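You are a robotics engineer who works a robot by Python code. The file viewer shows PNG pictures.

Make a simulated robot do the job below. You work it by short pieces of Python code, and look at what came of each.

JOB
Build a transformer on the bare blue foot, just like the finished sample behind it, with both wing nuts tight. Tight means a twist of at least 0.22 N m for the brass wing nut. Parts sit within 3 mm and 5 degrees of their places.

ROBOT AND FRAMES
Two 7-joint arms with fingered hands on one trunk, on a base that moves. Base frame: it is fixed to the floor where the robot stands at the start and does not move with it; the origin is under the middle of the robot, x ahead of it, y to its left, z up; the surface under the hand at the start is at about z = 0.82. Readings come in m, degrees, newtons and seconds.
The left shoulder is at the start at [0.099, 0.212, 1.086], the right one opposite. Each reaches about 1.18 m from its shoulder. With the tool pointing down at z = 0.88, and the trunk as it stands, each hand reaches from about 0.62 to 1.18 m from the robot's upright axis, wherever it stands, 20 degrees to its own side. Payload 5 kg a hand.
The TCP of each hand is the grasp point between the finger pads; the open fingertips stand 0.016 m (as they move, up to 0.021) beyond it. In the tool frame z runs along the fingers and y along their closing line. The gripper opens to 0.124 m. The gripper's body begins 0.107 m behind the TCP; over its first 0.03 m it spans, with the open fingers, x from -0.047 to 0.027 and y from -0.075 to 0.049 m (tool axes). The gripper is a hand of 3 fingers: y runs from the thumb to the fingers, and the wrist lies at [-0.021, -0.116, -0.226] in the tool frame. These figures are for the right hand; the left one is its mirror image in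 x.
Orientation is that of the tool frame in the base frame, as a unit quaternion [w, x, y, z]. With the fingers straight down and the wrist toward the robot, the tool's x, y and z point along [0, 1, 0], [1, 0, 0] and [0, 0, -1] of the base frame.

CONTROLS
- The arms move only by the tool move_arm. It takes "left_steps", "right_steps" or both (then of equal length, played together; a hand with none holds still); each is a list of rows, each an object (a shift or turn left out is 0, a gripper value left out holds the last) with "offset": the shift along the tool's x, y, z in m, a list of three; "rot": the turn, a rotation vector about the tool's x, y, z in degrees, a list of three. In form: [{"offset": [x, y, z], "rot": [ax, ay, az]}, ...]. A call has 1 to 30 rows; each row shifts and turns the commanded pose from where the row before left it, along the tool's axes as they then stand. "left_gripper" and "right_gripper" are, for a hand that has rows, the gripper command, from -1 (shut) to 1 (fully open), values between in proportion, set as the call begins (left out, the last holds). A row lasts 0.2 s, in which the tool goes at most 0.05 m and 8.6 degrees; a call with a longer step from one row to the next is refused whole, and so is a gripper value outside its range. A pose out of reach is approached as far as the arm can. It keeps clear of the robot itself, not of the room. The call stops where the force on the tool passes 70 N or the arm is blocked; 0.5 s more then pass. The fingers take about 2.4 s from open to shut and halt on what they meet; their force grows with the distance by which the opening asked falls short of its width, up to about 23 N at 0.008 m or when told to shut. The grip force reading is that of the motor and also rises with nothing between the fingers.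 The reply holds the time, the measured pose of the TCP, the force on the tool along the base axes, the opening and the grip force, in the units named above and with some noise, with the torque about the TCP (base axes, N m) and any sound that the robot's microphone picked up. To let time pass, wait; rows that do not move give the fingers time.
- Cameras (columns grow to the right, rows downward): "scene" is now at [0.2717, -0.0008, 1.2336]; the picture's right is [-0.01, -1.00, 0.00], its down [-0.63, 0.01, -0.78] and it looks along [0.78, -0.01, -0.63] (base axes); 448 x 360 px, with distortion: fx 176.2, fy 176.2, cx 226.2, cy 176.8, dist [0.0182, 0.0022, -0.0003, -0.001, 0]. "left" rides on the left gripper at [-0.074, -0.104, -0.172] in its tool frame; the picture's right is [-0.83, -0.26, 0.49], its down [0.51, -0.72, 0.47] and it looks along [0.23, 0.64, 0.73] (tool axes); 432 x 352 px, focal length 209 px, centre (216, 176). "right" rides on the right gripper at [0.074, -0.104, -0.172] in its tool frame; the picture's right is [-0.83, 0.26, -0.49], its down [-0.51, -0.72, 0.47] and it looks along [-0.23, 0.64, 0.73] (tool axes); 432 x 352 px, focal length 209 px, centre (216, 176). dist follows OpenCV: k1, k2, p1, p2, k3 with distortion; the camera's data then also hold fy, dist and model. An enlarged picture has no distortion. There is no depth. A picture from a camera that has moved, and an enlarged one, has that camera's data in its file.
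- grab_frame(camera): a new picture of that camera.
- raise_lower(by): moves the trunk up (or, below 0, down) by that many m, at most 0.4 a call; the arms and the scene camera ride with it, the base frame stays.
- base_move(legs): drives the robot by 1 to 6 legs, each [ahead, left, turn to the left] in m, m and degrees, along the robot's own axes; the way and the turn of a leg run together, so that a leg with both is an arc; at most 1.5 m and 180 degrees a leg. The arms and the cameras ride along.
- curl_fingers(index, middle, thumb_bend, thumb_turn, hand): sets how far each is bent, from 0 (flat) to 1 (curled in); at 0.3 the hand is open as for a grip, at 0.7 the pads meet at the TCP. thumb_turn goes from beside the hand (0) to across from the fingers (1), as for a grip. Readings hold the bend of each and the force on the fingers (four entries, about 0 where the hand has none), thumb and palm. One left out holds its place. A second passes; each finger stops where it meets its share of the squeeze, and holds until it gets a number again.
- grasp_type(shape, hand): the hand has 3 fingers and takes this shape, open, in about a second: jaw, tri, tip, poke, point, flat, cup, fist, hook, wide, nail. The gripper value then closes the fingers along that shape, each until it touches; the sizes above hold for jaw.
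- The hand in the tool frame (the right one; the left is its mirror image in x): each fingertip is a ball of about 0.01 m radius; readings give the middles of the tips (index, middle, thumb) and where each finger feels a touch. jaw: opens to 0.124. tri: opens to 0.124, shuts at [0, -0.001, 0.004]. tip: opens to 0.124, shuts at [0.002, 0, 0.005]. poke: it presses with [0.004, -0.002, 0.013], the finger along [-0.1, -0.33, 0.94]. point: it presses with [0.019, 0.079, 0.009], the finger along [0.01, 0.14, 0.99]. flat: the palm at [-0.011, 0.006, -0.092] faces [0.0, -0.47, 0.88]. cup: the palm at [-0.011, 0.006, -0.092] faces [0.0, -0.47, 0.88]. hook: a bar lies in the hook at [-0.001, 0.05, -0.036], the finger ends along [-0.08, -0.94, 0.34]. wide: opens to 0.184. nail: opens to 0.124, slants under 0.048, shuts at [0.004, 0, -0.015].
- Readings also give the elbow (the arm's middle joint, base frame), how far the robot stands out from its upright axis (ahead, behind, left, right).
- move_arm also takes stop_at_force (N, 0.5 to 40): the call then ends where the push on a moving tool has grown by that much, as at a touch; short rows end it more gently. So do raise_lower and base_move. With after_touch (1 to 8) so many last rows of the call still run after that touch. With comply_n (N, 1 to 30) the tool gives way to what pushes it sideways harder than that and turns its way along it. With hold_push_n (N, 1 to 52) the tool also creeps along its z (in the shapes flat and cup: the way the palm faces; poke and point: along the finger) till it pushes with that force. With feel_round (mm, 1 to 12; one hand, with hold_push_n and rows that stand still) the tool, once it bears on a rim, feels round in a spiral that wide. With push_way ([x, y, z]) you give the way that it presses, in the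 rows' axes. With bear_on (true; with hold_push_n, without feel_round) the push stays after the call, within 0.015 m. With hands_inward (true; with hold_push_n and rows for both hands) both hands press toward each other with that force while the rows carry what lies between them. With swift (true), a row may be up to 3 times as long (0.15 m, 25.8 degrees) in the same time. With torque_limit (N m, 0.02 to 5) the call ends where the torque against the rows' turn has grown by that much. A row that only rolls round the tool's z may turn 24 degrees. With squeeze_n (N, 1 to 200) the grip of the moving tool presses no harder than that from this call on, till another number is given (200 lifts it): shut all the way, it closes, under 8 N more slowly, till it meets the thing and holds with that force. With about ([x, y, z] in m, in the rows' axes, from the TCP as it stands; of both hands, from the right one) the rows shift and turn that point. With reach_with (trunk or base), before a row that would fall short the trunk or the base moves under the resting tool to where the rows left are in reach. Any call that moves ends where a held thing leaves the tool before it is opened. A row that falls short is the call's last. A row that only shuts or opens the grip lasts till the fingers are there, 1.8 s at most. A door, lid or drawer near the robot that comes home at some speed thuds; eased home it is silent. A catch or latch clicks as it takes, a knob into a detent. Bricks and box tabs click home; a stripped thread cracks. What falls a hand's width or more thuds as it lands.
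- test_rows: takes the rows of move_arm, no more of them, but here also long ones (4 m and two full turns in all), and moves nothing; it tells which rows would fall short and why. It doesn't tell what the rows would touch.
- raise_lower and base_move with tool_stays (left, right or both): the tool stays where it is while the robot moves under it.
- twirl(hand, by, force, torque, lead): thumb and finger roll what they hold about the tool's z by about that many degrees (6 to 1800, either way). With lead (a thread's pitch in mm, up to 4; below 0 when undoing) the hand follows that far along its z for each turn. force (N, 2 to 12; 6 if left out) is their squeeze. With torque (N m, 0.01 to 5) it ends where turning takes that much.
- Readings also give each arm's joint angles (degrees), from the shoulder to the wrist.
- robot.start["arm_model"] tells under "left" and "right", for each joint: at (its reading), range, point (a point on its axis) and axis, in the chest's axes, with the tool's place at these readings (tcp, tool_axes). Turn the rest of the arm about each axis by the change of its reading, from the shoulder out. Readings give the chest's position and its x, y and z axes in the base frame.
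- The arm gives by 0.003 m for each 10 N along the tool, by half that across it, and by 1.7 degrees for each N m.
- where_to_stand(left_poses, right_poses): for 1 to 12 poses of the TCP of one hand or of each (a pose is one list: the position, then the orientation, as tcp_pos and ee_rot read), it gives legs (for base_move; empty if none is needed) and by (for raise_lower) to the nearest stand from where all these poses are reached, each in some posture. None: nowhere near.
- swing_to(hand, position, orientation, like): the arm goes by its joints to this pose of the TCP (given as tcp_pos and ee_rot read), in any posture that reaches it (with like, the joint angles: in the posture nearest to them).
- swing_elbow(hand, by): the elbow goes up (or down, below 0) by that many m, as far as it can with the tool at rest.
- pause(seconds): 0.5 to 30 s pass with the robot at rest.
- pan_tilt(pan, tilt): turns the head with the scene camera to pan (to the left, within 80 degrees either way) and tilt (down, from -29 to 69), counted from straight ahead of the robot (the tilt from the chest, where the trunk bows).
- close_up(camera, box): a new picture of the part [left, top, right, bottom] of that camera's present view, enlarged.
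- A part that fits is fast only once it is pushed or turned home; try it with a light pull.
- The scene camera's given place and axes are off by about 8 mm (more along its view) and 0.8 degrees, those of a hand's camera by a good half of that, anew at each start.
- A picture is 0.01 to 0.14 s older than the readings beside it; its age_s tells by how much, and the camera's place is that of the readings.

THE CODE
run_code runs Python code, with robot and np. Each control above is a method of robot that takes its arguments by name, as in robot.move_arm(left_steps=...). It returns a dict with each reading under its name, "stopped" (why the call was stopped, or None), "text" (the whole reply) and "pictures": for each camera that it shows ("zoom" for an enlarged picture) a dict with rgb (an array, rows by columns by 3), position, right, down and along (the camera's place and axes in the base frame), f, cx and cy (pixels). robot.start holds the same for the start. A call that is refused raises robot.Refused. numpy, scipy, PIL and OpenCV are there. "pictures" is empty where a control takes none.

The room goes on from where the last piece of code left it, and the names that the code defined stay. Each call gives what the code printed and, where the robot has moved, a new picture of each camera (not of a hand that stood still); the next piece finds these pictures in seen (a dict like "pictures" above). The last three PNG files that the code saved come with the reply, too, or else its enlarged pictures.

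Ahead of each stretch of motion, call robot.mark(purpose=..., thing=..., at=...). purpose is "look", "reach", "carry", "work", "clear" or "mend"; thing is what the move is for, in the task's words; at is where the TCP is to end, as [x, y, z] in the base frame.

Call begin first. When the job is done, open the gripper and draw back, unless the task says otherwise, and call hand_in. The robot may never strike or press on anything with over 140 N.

Request:
begin()

```text
The code runs in /workdir/runs/start0.
t: 0.0
left_tcp_pos: [0.6497, 0.2959, 1.1585]
left_ee_rot: [0.0, 0.707, 0.707, 0.0]
left_contact_force: [-0.5, -0.1, 0.4]
left_moment: [0.01, -0.02, -0.01]
left_width: 0.1238
left_gripper_force: 0.1
left_shape: jaw
left_bend: [0.3, 0.3, 0.3, 0.97]
left_finger forces: [0.0, 0.0, 0.0, 0.0, 0.0, 0.0]
left_fingertips: [[-0.0087, 0.071, 0.0045], [0.0163, 0.0705, 0.005], [-0.0002, -0.0722, 0.0019]]
left_joint angles: [115.1, 53.7, -32.1, 117.9, 72.4, -115.2, 46.4]
left_elbow: [0.3966, 0.5842, 1.0597]
right_tcp_pos: [0.6394, -0.2912, 1.1364]
right_ee_rot: [0.0, 0.707, 0.707, 0.0]
right_contact_force: [-0.5, 0.1, -0.7]
right_moment: [0.0, 0.02, -0.02]
right_width: 0.1237
right_gripper_force: 0.0
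right_shape: jaw
right_bend: [0.3, 0.3, 0.3, 0.97]
right_finger forces: [0.1, 0.1, 0.0, 0.0, 0.0, 0.0]
right_fingertips: [[0.0089, 0.0709, 0.0042], [-0.0164, 0.0717, 0.0048], [-0.0001, -0.0724, 0.0018]]
right_joint angles: [113.5, 56.1, -33.3, 121.1, -106.7, 112.7, -131.6]
right_elbow: [0.3806, -0.5991, 1.0529]
trunk travel left (down, up): [-0.275, 0.288]
robot x, y, heading: [0.0018, -0.0012, -0.1]
stands out: [0.745, 0.297, 0.683, 0.694]
chest position: [0.0829, -0.001, 1.0977]
chest axes: [[0.8074, 0.0, -0.59], [0.0, 1.0, 0.0], [0.59, 0.0, 0.8074]]
head pan, tilt: [-0.5, 38.9]
at 0 s; pictures: scene, right, left
```

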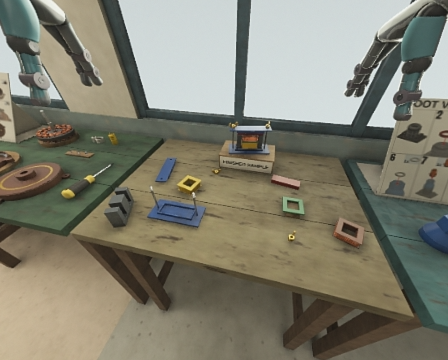

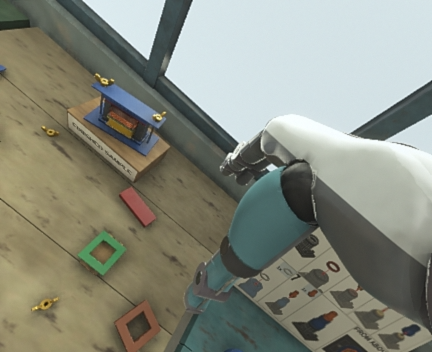

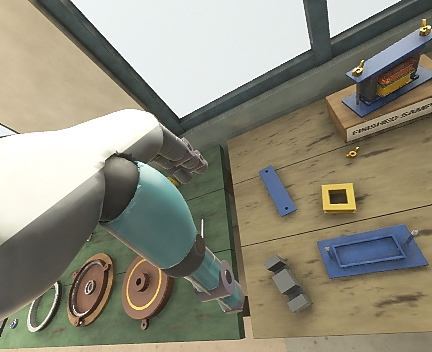

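```python
import numpy as np, cv2
from PIL import Image
print(robot.start.keys())
for k,v in robot.start['pictures'].items():
    print(k,{a:(b if a!='rgb' else b.shape) for a,b in v.items()})
print(robot.start['arm_model'])
def zoom(cam,box,name):
    r=robot.close_up(camera=cam,box=box)
    p=r['pictures']['zoom']
    Image.fromarray(np.asarray(p['rgb']).astype(np.uint8)).save(name+'.png')
    return p
Z={}
Z['s_sample']=zoom('scene',[210,112,290,182],'s_sample')
Z['s_left']=zoom('scene',[95,150,225,240],'s_left')
Z['s_right']=zoom('scene',[260,160,380,255],'s_right')
for k,v in Z.items():
    print(k,{a:(b if a!='rgb' else b.shape) for a,b in v.items()})
```

```text
dict_keys(['stopped', 'text', 't', 'left_tcp_pos', 'left_ee_rot', 'left_contact_force', 'left_moment', 'left_width', 'left_gripper_force', 'left_shape', 'left_bend', 'left_finger forces', 'left_fingertips', 'left_joint angles', 'left_elbow', 'right_tcp_pos', 'right_ee_rot', 'right_contact_force', 'right_moment', 'right_width', 'right_gripper_force', 'right_shape', 'right_bend', 'right_finger forces', 'right_fingertips', 'right_joint angles', 'right_elbow', 'trunk travel left (down, up)', 'robot x, y, heading', 'stands out', 'chest position', 'chest axes', 'head pan, tilt', 'pictures', 'arm_model'])
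scene {'position': array([ 2.7170e-01, -8.0000e-04,  1.2336e+00]), 'right': array([-0.0086, -1.    ,  0.    ]), 'down': array([-0.6284,  0.0054, -0.7779]), 'along': array([ 0.7779, -0.0067, -0.6284]), 'f': 176.2, 'cx': 226.2, 'cy': 176.8, 'fy': 176.2, 'dist': array([ 0.0182,  0.0022, -0.0003, -0.001 ,  0.    ]), 'model': 'radial', 'age_s': 0.051, 'rgb': (360, 448, 3)}
right {'position': array([ 0.5334, -0.2177,  1.3083]), 'right': array([ 0.2614, -0.8306,  0.4916]), 'down': array([-0.7219, -0.5064, -0.4717]), 'along': array([ 0.6407, -0.2315, -0.732 ]), 'f': 209.1, 'cx': 216.0, 'cy': 176.0, 'age_s': 0.024, 'rgb': (352, 432, 3)}
left {'position': array([0.5448, 0.2227, 1.3302]), 'right': array([-0.2602, -0.8309, -0.4918]), 'down': array([-0.7229,  0.5054, -0.4712]), 'along': array([ 0.64  ,  0.2329, -0.7322]), 'f': 209.1, 'cx': 216.0, 'cy': 176.0, 'age_s': 0.034, 'rgb': (352, 432, 3)}
{'left': {'at': [115.09, 53.68, -32.12, 117.91, 72.41, -115.17, 46.43], 'range': [[-66.0, 170.0], [-23.0, 147.0], [-147.0, 147.0], [2.0, 144.0], [-164.0, 164.0], [-115.0, 115.0], [-172.0, 172.0]], 'point': [[0.02, 0.1279, 0.0], [0.02, 0.2117, 0.0], [0.097, 0.3274, 0.036], [0.2776, 0.5859, 0.1542], [0.2633, 0.5136, 0.28], [0.1955, 0.3168, 0.4964], [0.2482, 0.3168, 0.4805]], 'axis': [[0.0, -1.0, 0.0], [-0.424, 0.0, 0.9057], [-0.5364, -0.8058, -0.2511], [0.8435, -0.5016, -0.1921], [0.2255, 0.6554, -0.7208], [-0.2098, -0.6899, -0.6929], [-0.957, -0.0004, 0.2901]], 'slides': [False, False, False, False, False, False, False], 'tcp': [0.422, 0.2955, 0.3826], 'tool_axes': [[-0.0006, 1.0, -0.0007], [0.8076, 0.0009, 0.5897], [0.5897, -0.0002, -0.8076]]}, 'right': {'at': [113.49, 56.07, -33.3, 121.06, -106.71, 112.66, -131.57], 'range': [[-66.0, 170.0], [-23.0, 147.0], [-147.0, 147.0], [2.0, 144.0], [-164.0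, 164.0], [-115.0, 115.0], [-172.0, 172.0]], 'point': [[0.02, -0.128, 0.0], [0.02, -0.2117, 0.0], [0.0935, -0.3308, 0.0319], [0.2679, -0.5977, 0.1405], [0.2582, -0.5199, 0.2634], [0.2007, -0.3125, 0.4728], [0.2533, -0.3126, 0.4569]], 'axis': [[0.0, -1.0, 0.0], [0.3986, 0.0, -0.9171], [0.5119, -0.8297, 0.2225], [-0.8548, -0.4665, 0.2271], [-0.1916, 0.6906, 0.6974], [-0.216, 0.6635, -0.7164], [0.9573, -0.0004, -0.2891]], 'slides': [False, False, False, False, False, False, False], 'tcp': [0.4273, -0.2913, 0.3592], 'tool_axes': [[0.0004, 1.0, -0.0001], [0.807, -0.0002, 0.5906], [0.5906, -0.0003, -0.807]]}}
s_sample {'position': array([ 2.7170e-01, -8.0000e-04,  1.2336e+00]), 'right': array([-0.0086, -1.    ,  0.    ]), 'down': array([-0.6284,  0.0054, -0.7779]), 'along': array([ 0.7779, -0.0067, -0.6284]), 'f': 905.0, 'cx': 101.9, 'cy': 331.7, 'age_s': 0.051, 'rgb': (358, 448, 3)}
s_left {'position': array([ 2.7170e-01, -8.0000e-04,  1.2336e+00]), 'right': array([-0.0086, -1.    ,  0.    ]), 'down': array([-0.6284,  0.0054, -0.7779]), 'along': array([ 0.7779, -0.0067, -0.6284]), 'f': 615.2, 'cx': 452.1, 'cy': 115.8, 'age_s': 0.051, 'rgb': (358, 448, 3)}
s_right {'position': array([ 2.7170e-01, -8.0000e-04,  1.2336e+00]), 'right': array([-0.0086, -1.    ,  0.    ]), 'down': array([-0.6284,  0.0054, -0.7779]), 'along': array([ 0.7779, -0.0067, -0.6284]), 'f': 666.7, 'cx': -127.5, 'cy': 63.3, 'age_s': 0.051, 'rgb': (358, 448, 3)}
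at 0 s; pictures: s_sample.png, s_left.png, s_right.png
```

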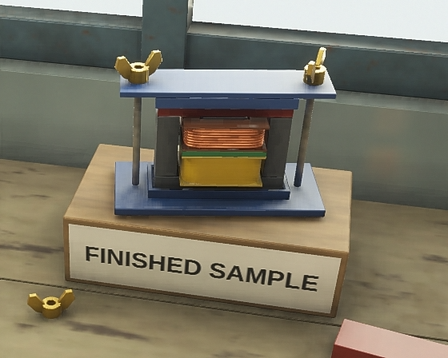

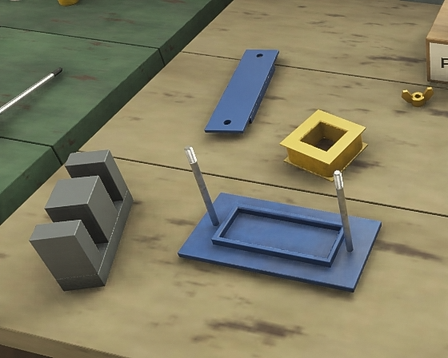

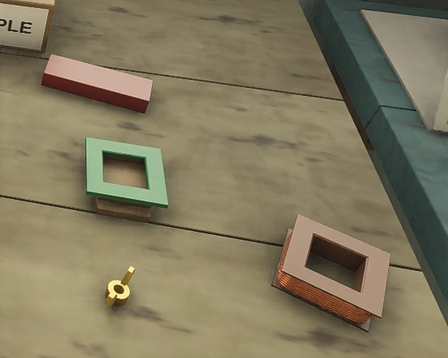

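```python
Z['s_sample2']=zoom('scene',[226,118,276,158],'s_sample2')
Z['l_sample']=zoom('left',[335,15,432,120],'l_sample')
Z['r_sample']=zoom('right',[80,65,180,165],'r_sample')
for k in ['s_sample2','l_sample','r_sample']:
    v=Z[k];print(k,{a:(b if a!='rgb' else b.shape) for a,b in v.items()})
    im=Image.fromarray(v['rgb']);im.resize((im.width*2,im.height*2),Image.LANCZOS).save(k+'.png')
```

```text
s_sample2 {'position': array([ 2.7170e-01, -8.0000e-04,  1.2336e+00]), 'right': array([-0.0086, -1.    ,  0.    ]), 'down': array([-0.6284,  0.0054, -0.7779]), 'along': array([ 0.7779, -0.0067, -0.6284]), 'f': 1580.4, 'cx': 1.3, 'cy': 526.5, 'age_s': 0.051, 'rgb': (358, 448, 3)}
l_sample {'position': array([0.5448, 0.2227, 1.3302]), 'right': array([-0.2602, -0.8309, -0.4918]), 'down': array([-0.7229,  0.5054, -0.4712]), 'along': array([ 0.64  ,  0.2329, -0.7322]), 'f': 701.0, 'cx': -292.1, 'cy': 539.7, 'age_s': 0.034, 'rgb': (352, 432, 3)}
r_sample {'position': array([ 0.5334, -0.2177,  1.3083]), 'right': array([ 0.2614, -0.8306,  0.4916]), 'down': array([-0.7219, -0.5064, -0.4717]), 'along': array([ 0.6407, -0.2315, -0.732 ]), 'f': 736.1, 'cx': 518.7, 'cy': 390.7, 'age_s': 0.024, 'rgb': (352, 432, 3)}
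at 0 s; pictures: s_sample2.png, l_sample.png, r_sample.png
```

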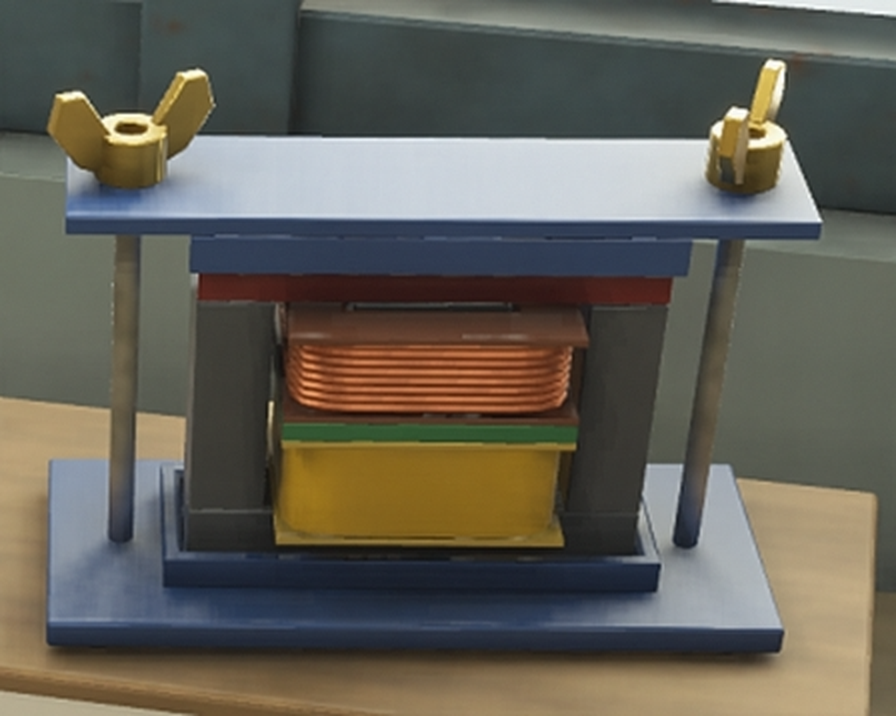

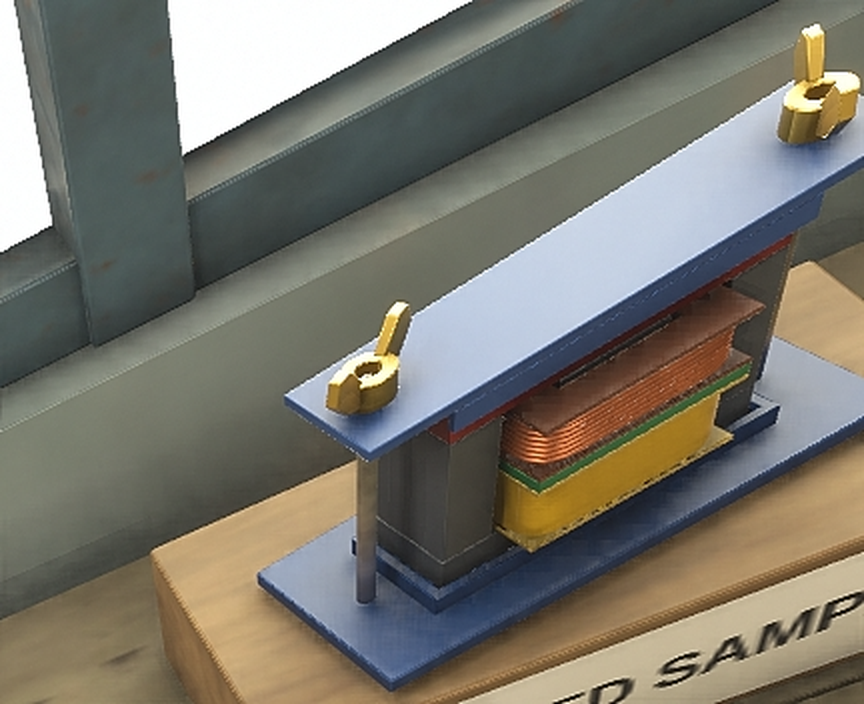

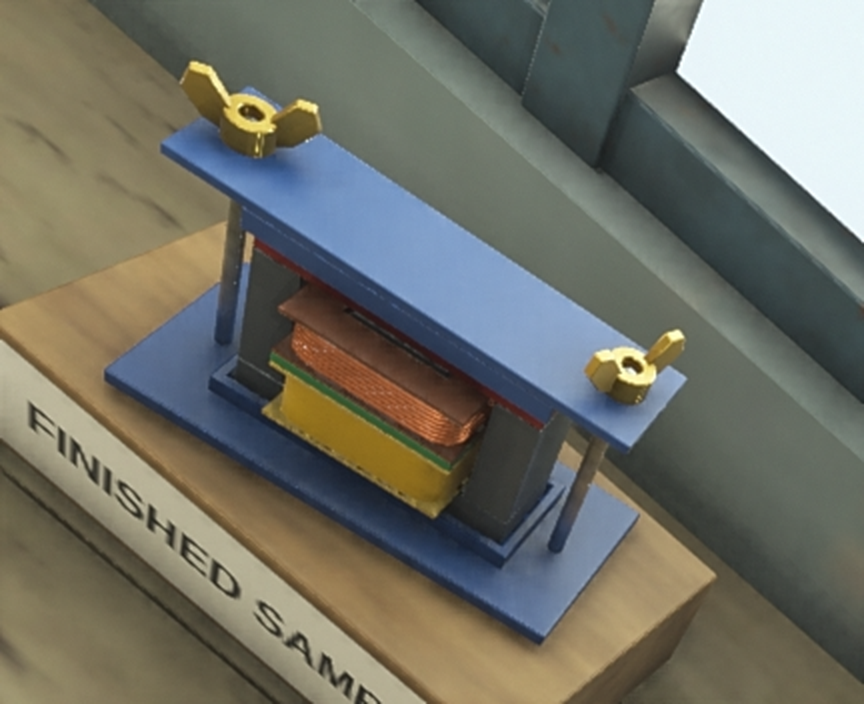

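```python
def zoom2(cam,box,name,s=2):
    r=robot.close_up(camera=cam,box=box)
    p=r['pictures']['zoom']
    im=Image.fromarray(p['rgb']);im.resize((im.width*s,im.height*s),Image.LANCZOS).save(name+'.png')
    Z[name]=p
    print(name,p['f'],p['cx'],p['cy'],p['rgb'].shape)
    return p
zoom2('scene',[140,178,215,238],'s_foot')
zoom2('left',[312,205,432,300],'l_foot')
zoom2('scene',[90,180,152,230],'s_core')
```

```text
s_foot 1054.2 513.7 -7.4 (358, 448, 3)
l_foot 752.8 -345.6 -99.4 (352, 432, 3)
s_core 1268.5 973.0 -22.8 (358, 448, 3)
at 0 s; pictures: s_foot.png, l_foot.png, s_core.png
```

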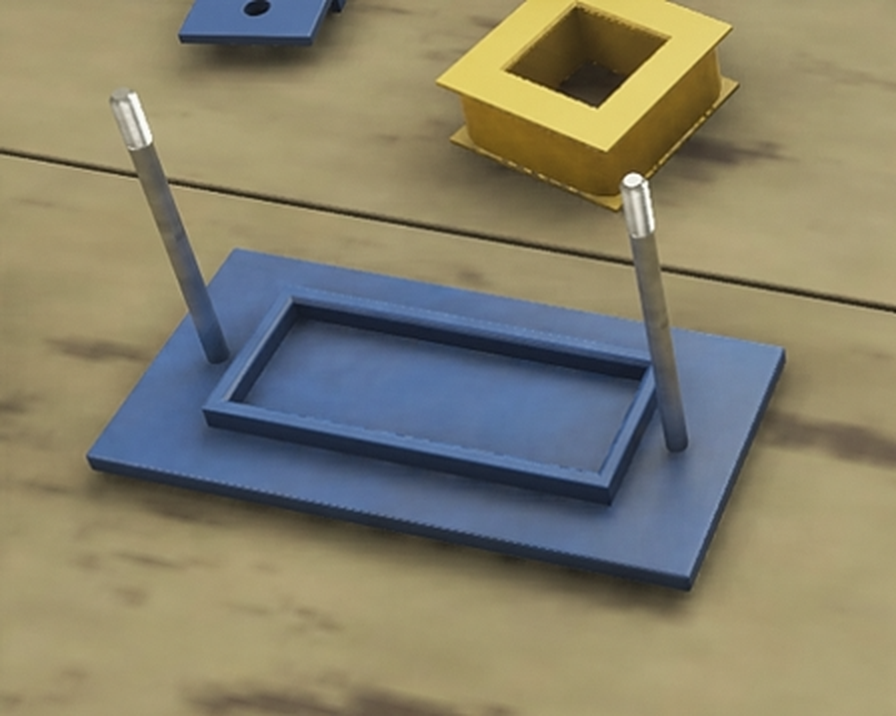

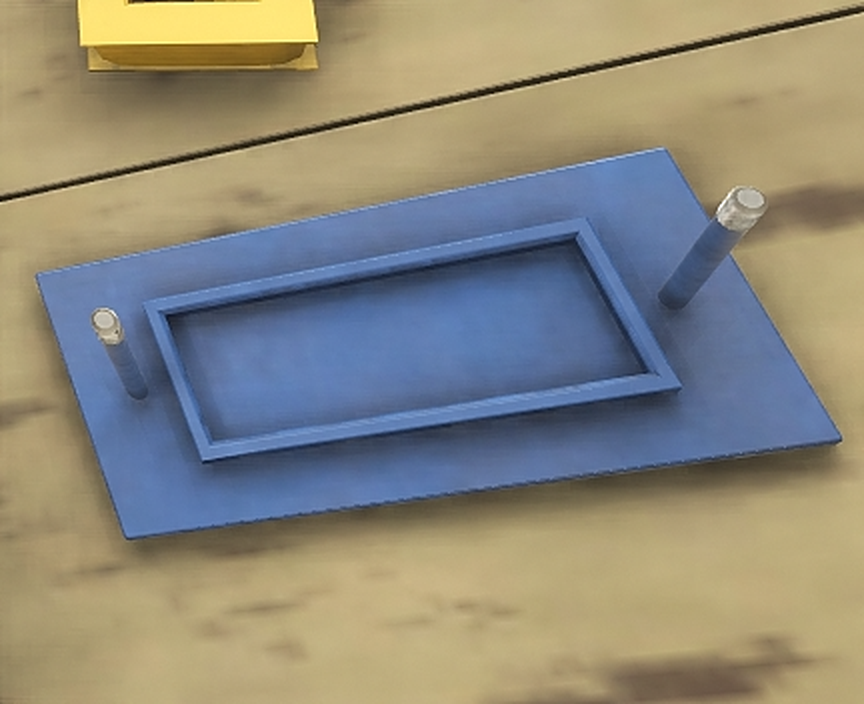

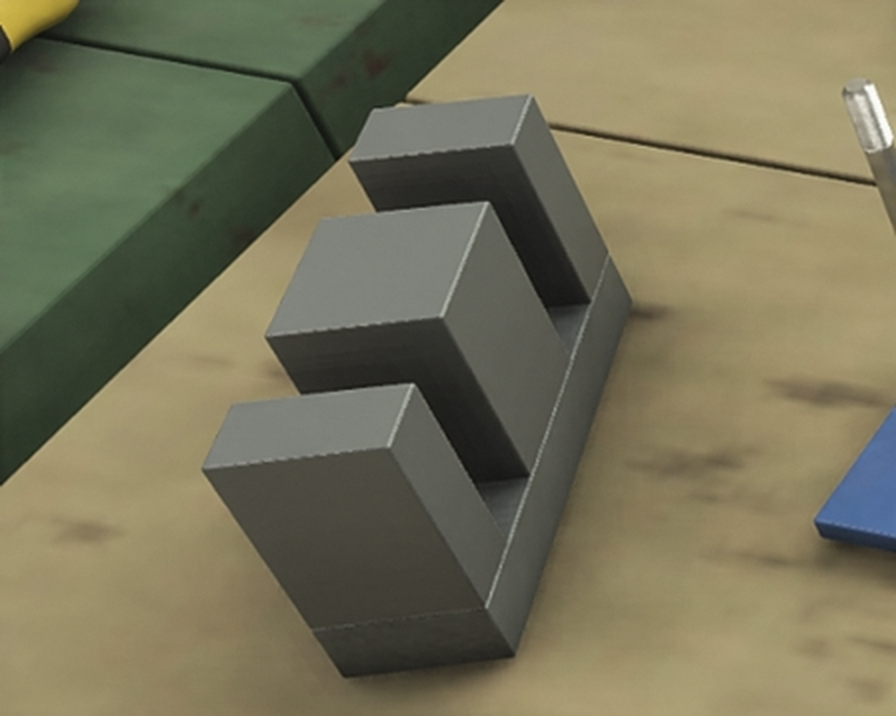

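```python
zoom2('left',[245,247,330,317],'l_core')
zoom2('left',[250,140,370,235],'l_strap')
zoom2('scene',[148,150,223,200],'s_strap')
```

```text
l_core 1051.5 -143.5 -357.0 (352, 432, 3)
l_strap 752.8 -122.4 134.6 (352, 432, 3)
s_strap 1057.6 466.9 189.8 (358, 448, 3)
at 0 s; pictures: l_core.png, l_strap.png, s_strap.png
```

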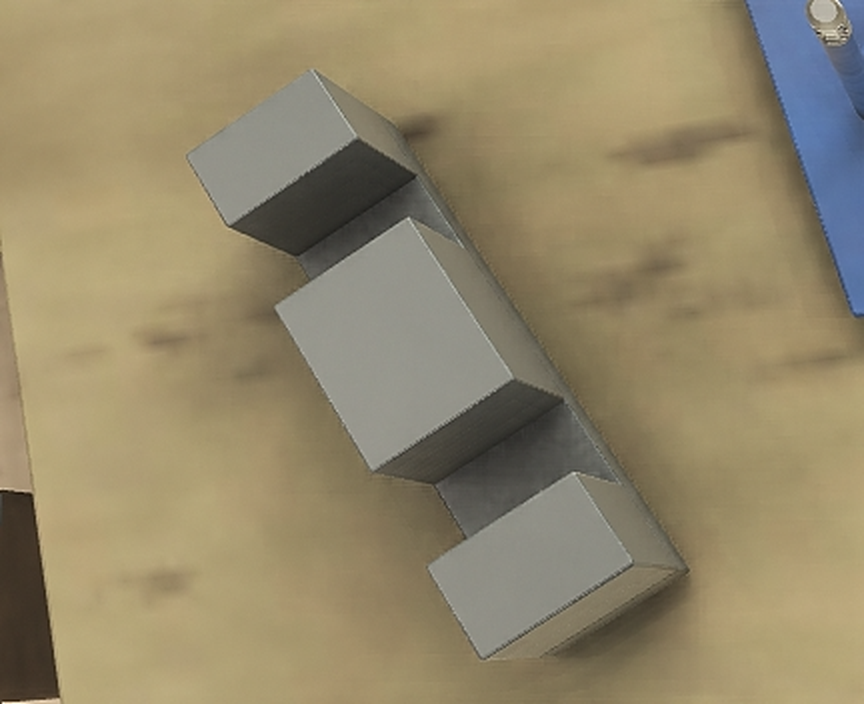

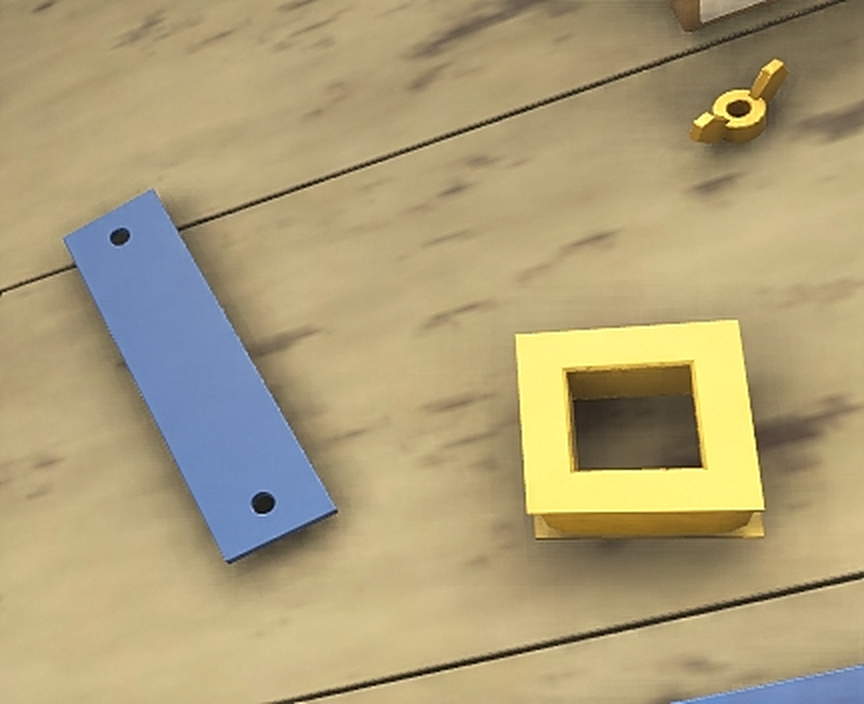

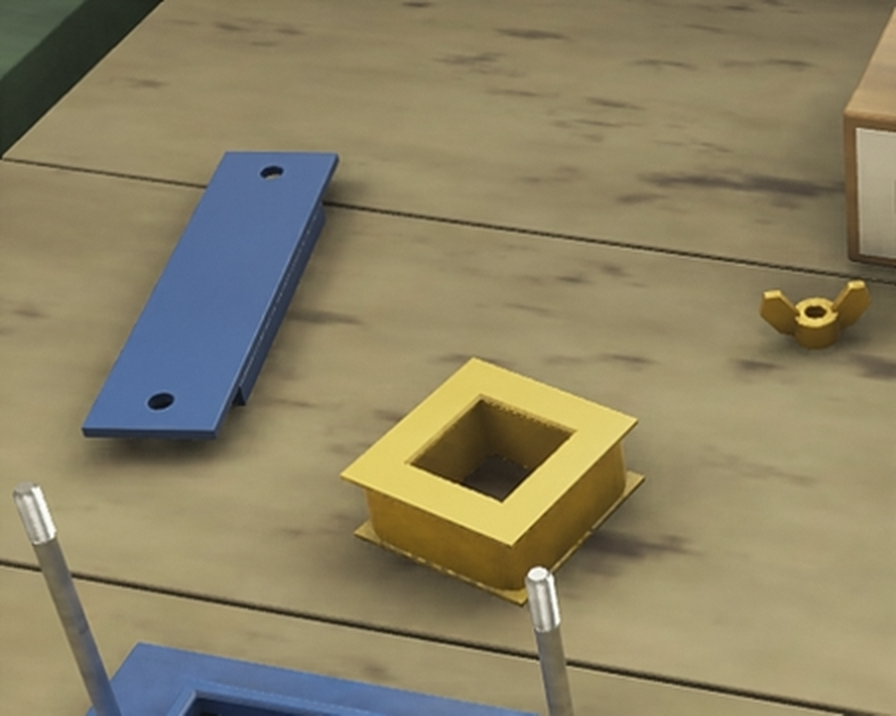

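```python
zoom2('scene',[260,168,325,220],'s_red')
zoom2('right',[70,180,190,280],'r_red')
zoom2('right',[25,250,165,352],'r_cop')
```

```text
s_red 1215.1 -231.6 60.8 (358, 448, 3)
r_red 736.1 518.7 -14.1 (352, 432, 3)
r_cop 645.3 589.4 -191.1 (352, 432, 3)
at 0 s; pictures: s_red.png, r_red.png, r_cop.png
```

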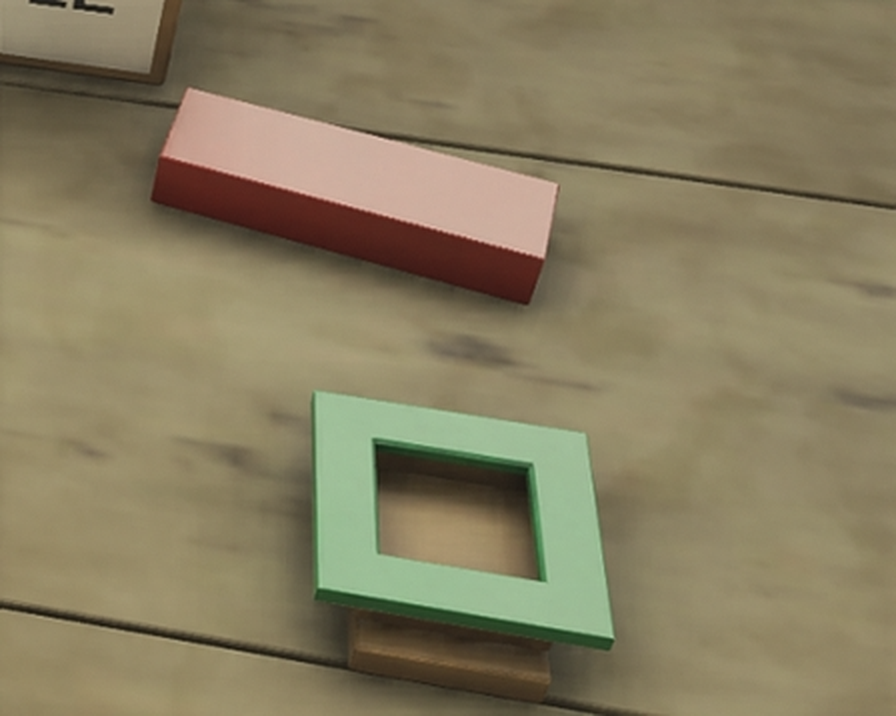

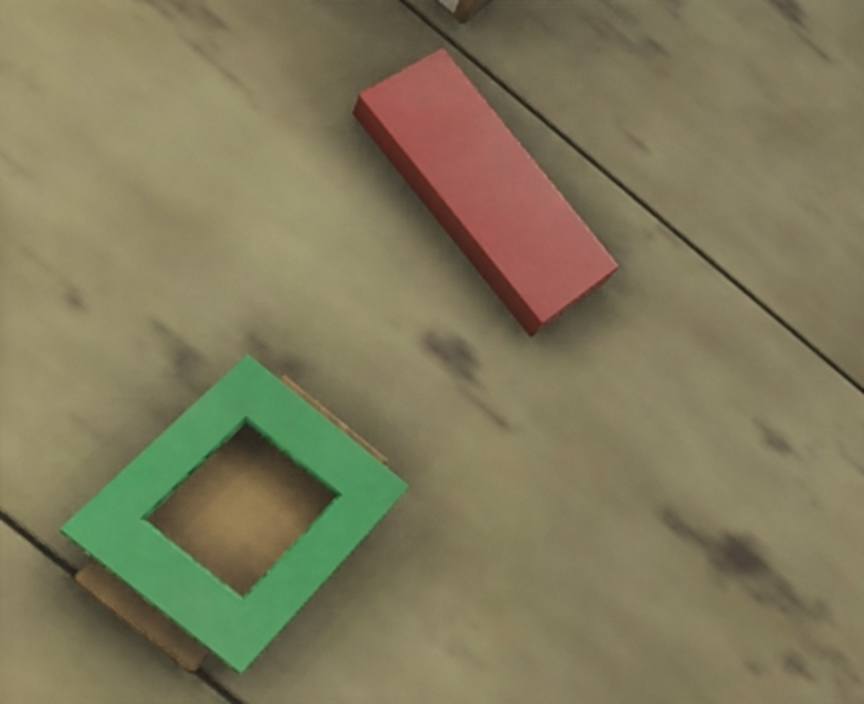

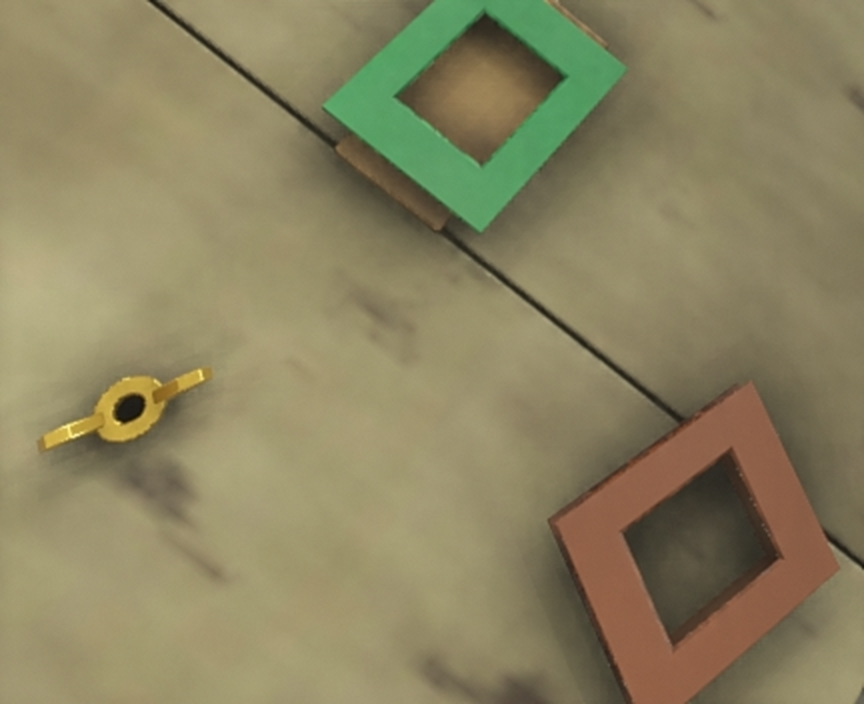

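```python
zoom2('scene',[318,205,380,255],'s_cop')
zoom2('scene',[262,192,330,246],'s_nut2')
zoom2('right',[85,280,175,352],'r_cop2')
```

```text
s_cop 1268.5 -651.4 -200.6 (358, 448, 3)
s_nut2 1167.8 -236.7 -99.9 (358, 448, 3)
r_cop2 1003.7 628.8 -492.8 (352, 432, 3)
at 0 s; pictures: s_cop.png, s_nut2.png, r_cop2.png
```

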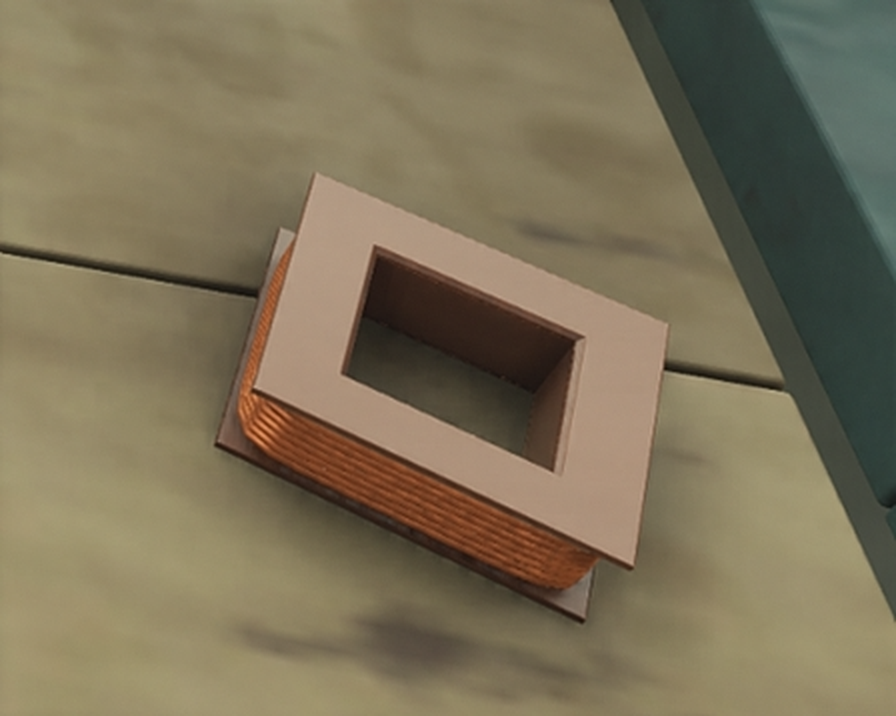

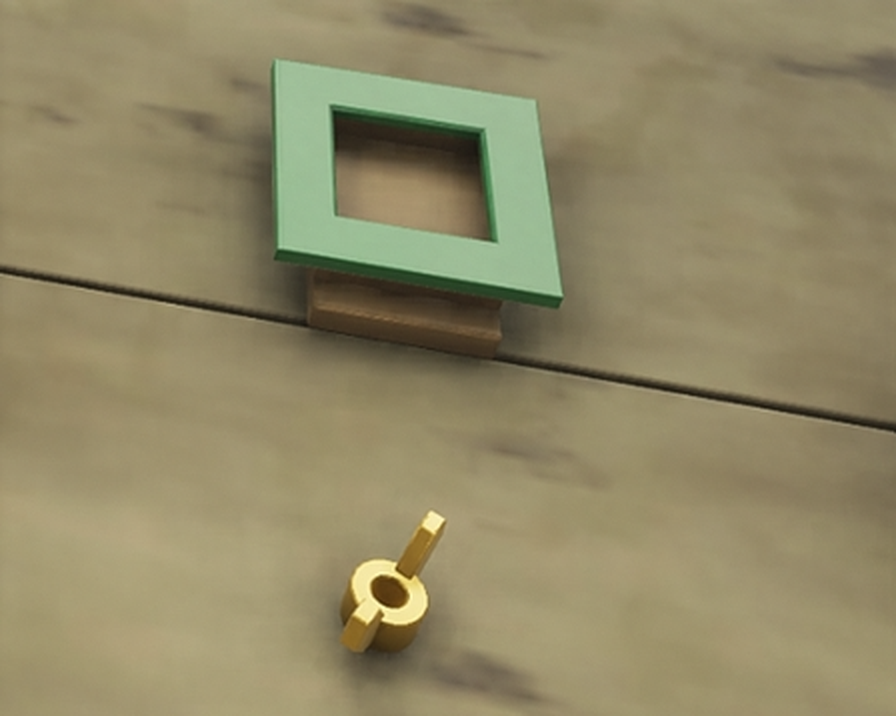

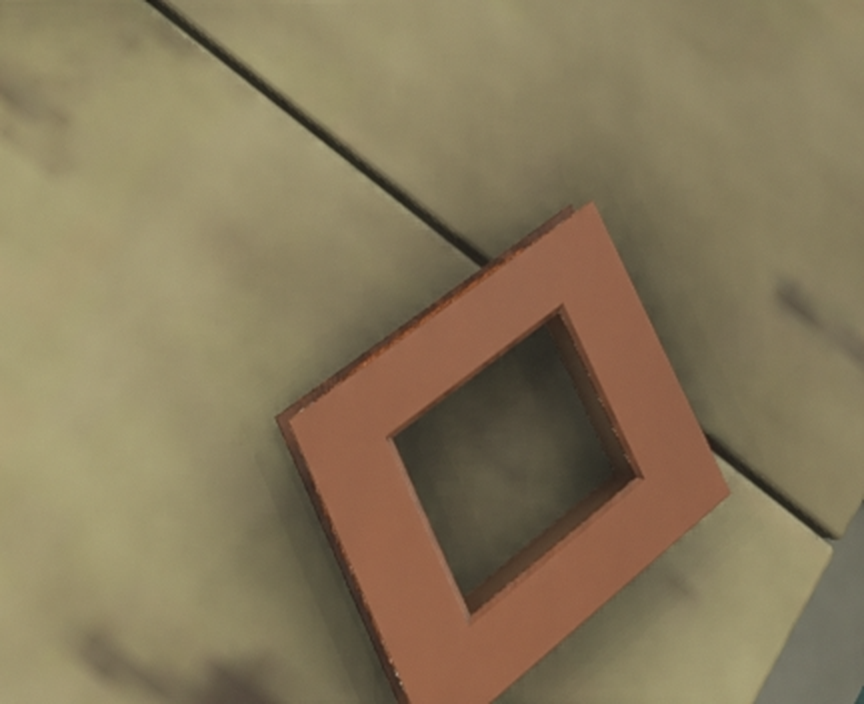

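```python
from scipy.optimize import least_squares
from scipy.spatial.transform import Rotation as Rot
np.set_printoptions(precision=4,suppress=True,linewidth=150)
def ray(p,uv,s=2):
    u,v=uv[0]/s,uv[1]/s
    d=p['along']+p['right']*(u-p['cx'])/p['f']+p['down']*(v-p['cy'])/p['f']
    return np.array(p['position']),d/np.linalg.norm(d)
def tri(obs):
    A=np.zeros((3,3));b=np.zeros(3);rs=[]
    for n,uv in obs:
        o,d=ray(Z[n],uv);M=np.eye(3)-np.outer(d,d);A+=M;b+=M@o;rs.append((o,M))
    X=np.linalg.solve(A,b)
    return X,[round(1000*np.linalg.norm(M@(X-o)),1) for o,M in rs]
T={
'foot_fl':[('s_foot',(236,249)),('l_foot',(36,274))],
'foot_fr':[('s_foot',(786,347)),('l_foot',(666,148))],
'foot_nr':[('s_foot',(692,578)),('l_foot',(843,439))],
'foot_nl':[('s_foot',(86,457)),('l_foot',(125,538))],
'studL':[('s_foot',(122,94)),('l_foot',(105,320))],
'studR':[('s_foot',(634,180)),('l_foot',(748,201))],
'rim_nl':[('s_foot',(203,409)),('l_foot',(203,461))],
'rim_nr':[('s_foot',(611,488)),('l_foot',(682,386))],
'rim_fl':[('s_foot',(289,287)),('l_foot',(143,302))],
'core_fl':[('s_core',(372,109)),('l_core',(187,156))],
'core_fr':[('s_core',(531,95)),('l_core',(313,69))],
'core_nl':[('s_core',(203,469)),('l_core',(482,659))],
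'core_nr':[('s_core',(391,447)),('l_core',(634,564))],
'core_nrb':[('s_core',(515,656)),('l_core',(689,571))],
'mid_fl':[('s_core',(324,218)),('l_core',(275,308))],
'mid_fr':[('s_core',(487,202)),('l_core',(410,218))],
'mid_nl':[('s_core',(266,336)),('l_core',(373,472))],
'mid_nr':[('s_core',(444,318)),('l_core',(513,378))],
'strap_fl':[('s_strap',(225,152)),('l_strap',(64,239))],
'strap_fr':[('s_strap',(339,154)),('l_strap',(154,188))],
'strap_nl':[('s_strap',(82,429)),('l_strap',(227,560))],
'strap_nr':[('s_strap',(216,431)),('l_strap',(338,511))],
'strap_hf':[('s_strap',(272,172)),('l_strap',(120,236))],
'strap_hn':[('s_strap',(160,401)),('l_strap',(263,502))],
'y1':[('s_strap',(474,358)),('l_strap',(515,335))],
'y2':[('s_strap',(638,421)),('l_strap',(738,320))],
'y3':[('s_strap',(511,543)),('l_strap',(765,510))],
'y4':[('s_strap',(341,475)),('l_strap',(527,513))],
'nut1':[('s_strap',(815,311)),('l_strap',(738,107))],
'red_fl':[('s_red',(188,88)),('r_red',(443,48))],
'red_fr':[('s_red',(559,184)),('r_red',(619,266))],
'red_nr':[('s_red',(544,258)),('r_red',(541,324))],
'red_nl':[('s_red',(160,155)),('r_red',(358,94))],
'red_nrb':[('s_red',(529,304)),('r_red',(532,336))],
'g_fl':[('s_red',(314,391)),('r_red',(248,354))],
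'g_fr':[('s_red',(587,433)),('r_red',(409,486))],
'g_nr':[('s_red',(615,639)),('r_red',(241,672))],
'g_nl':[('s_red',(316,589)),('r_red',(61,530))],
'c_fl':[('s_cop',(315,172)),('r_cop2',(594,202))],
'c_fr':[('s_cop',(669,323)),('r_cop2',(731,492))],
'c_nl':[('s_cop',(253,387)),('r_cop2',(288,420))],
'nut2':[('s_nut2',(388,591)),('r_cop',(130,408))],
'S_strap_nl':[('s_sample2',(66,218)),('l_sample',(369,453)),('r_sample',(161,147))],
'S_foot_nl':[('s_sample2',(47,624)),('l_sample',(392,682)),('r_sample',(105,371))],
'S_nutL':[('s_sample2',(131,126)),('l_sample',(368,371)),('r_sample',(252,112))],
}
P={}
for k,o in T.items():
    P[k],e=tri(o);print(k,P[k],e)
```

```text
foot_fl [0.6799 0.2163 0.8102] [np.float64(2.3), np.float64(2.3)]
foot_fr [0.6419 0.0603 0.8121] [np.float64(1.3), np.float64(1.3)]
foot_nr [0.5705 0.0769 0.8121] [np.float64(1.5), np.float64(1.5)]
foot_nl [0.6076 0.2333 0.8111] [np.float64(2.5), np.float64(2.5)]
studL [0.6395 0.2092 0.904 ] [np.float64(2.0), np.float64(2.0)]
studR [0.6094 0.0847 0.9048] [np.float64(1.2), np.float64(1.2)]
rim_nl [0.6163 0.2046 0.8188] [np.float64(2.3), np.float64(2.3)]
rim_nr [0.5914 0.0982 0.819 ] [np.float64(1.5), np.float64(1.5)]
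rim_fl [0.659  0.1946 0.8172] [np.float64(2.3), np.float64(2.3)]
core_fl [0.6723 0.3335 0.8684] [np.float64(3.2), np.float64(3.2)]
core_fr [0.6774 0.3018 0.8677] [np.float64(2.8), np.float64(2.8)]
core_nl [0.5744 0.3181 0.8689] [np.float64(3.3), np.float64(3.3)]
core_nr [0.5793 0.286  0.8688] [np.float64(3.2), np.float64(3.2)]
core_nrb [0.5794 0.2859 0.8047] [np.float64(3.2), np.float64(3.2)]
mid_fl [0.6397 0.3284 0.8682] [np.float64(3.5), np.float64(3.5)]
mid_fr [0.6442 0.2964 0.8683] [np.float64(2.8), np.float64(2.8)]
mid_nl [0.6071 0.3231 0.8688] [np.float64(3.2), np.float64(3.2)]
mid_nr [0.6125 0.2915 0.8677] [np.float64(3.1), np.float64(3.1)]
strap_fl [0.924  0.2537 0.8132] [np.float64(2.4), np.float64(2.4)]
strap_fr [0.9239 0.2121 0.8123] [np.float64(2.1), np.float64(2.1)]
strap_nl [0.7676 0.2579 0.8139] [np.float64(2.3), np.float64(2.3)]
strap_nr [0.7653 0.2166 0.8143] [np.float64(2.7), np.float64(2.7)]
strap_hf [0.9112 0.2335 0.8129] [np.float64(2.3), np.float64(2.3)]
strap_hn [0.7802 0.2373 0.8144] [np.float64(2.2), np.float64(2.2)]
y1 [0.7861 0.1386 0.8264] [np.float64(1.7), np.float64(1.7)]
y2 [0.7553 0.0841 0.8268] [np.float64(1.0), np.float64(1.0)]
y3 [0.6999 0.114  0.829 ] [np.float64(1.6), np.float64(1.6)]
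y4 [0.7309 0.1683 0.827 ] [np.float64(2.0), np.float64(2.0)]
nut1 [0.8282 0.0341 0.8127] [np.float64(0.8), np.float64(0.8)]
red_fl [ 0.7814 -0.1792  0.8324] [np.float64(0.2), np.float64(0.2)]
red_fr [ 0.7416 -0.2654  0.8318] [np.float64(0.1), np.float64(0.1)]
red_nr [ 0.7121 -0.2517  0.833 ] [np.float64(0.1), np.float64(0.1)]
red_nl [ 0.7524 -0.1655  0.8332] [np.float64(0.1), np.float64(0.1)]
red_nrb [ 0.7133 -0.2524  0.8167] [np.float64(0.1), np.float64(0.1)]
g_fl [ 0.6661 -0.1829  0.8342] [np.float64(0.1), np.float64(0.1)]
g_fr [ 0.6519 -0.2408  0.8346] [np.float64(0.1), np.float64(0.1)]
g_nr [ 0.5938 -0.2267  0.8342] [np.float64(0.1), np.float64(0.1)]
g_nl [ 0.6078 -0.1687  0.8337] [np.float64(0.2), np.float64(0.2)]
c_fl [ 0.5851 -0.3212  0.8335] [np.float64(0.4), np.float64(0.4)]
c_fr [ 0.5497 -0.3691  0.8337] [np.float64(0.5), np.float64(0.5)]
c_nl [ 0.5368 -0.285   0.8339] [np.float64(0.2), np.float64(0.2)]
nut2 [ 0.5289 -0.1721  0.8252] [np.float64(0.3), np.float64(0.3)]
S_strap_nl [ 0.8746 -0.0157  0.9635] [np.float64(3.1), np.float64(5.3), np.float64(5.4)]
S_foot_nl [ 0.8582 -0.0125  0.8781] [np.float64(2.9), np.float64(4.7), np.float64(4.9)]
S_nutL [ 0.8946 -0.029   0.9745] [np.float64(3.4), np.float64(4.6), np.float64(4.7)]
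at 0 s; pictures: none, as the robot has not moved
```

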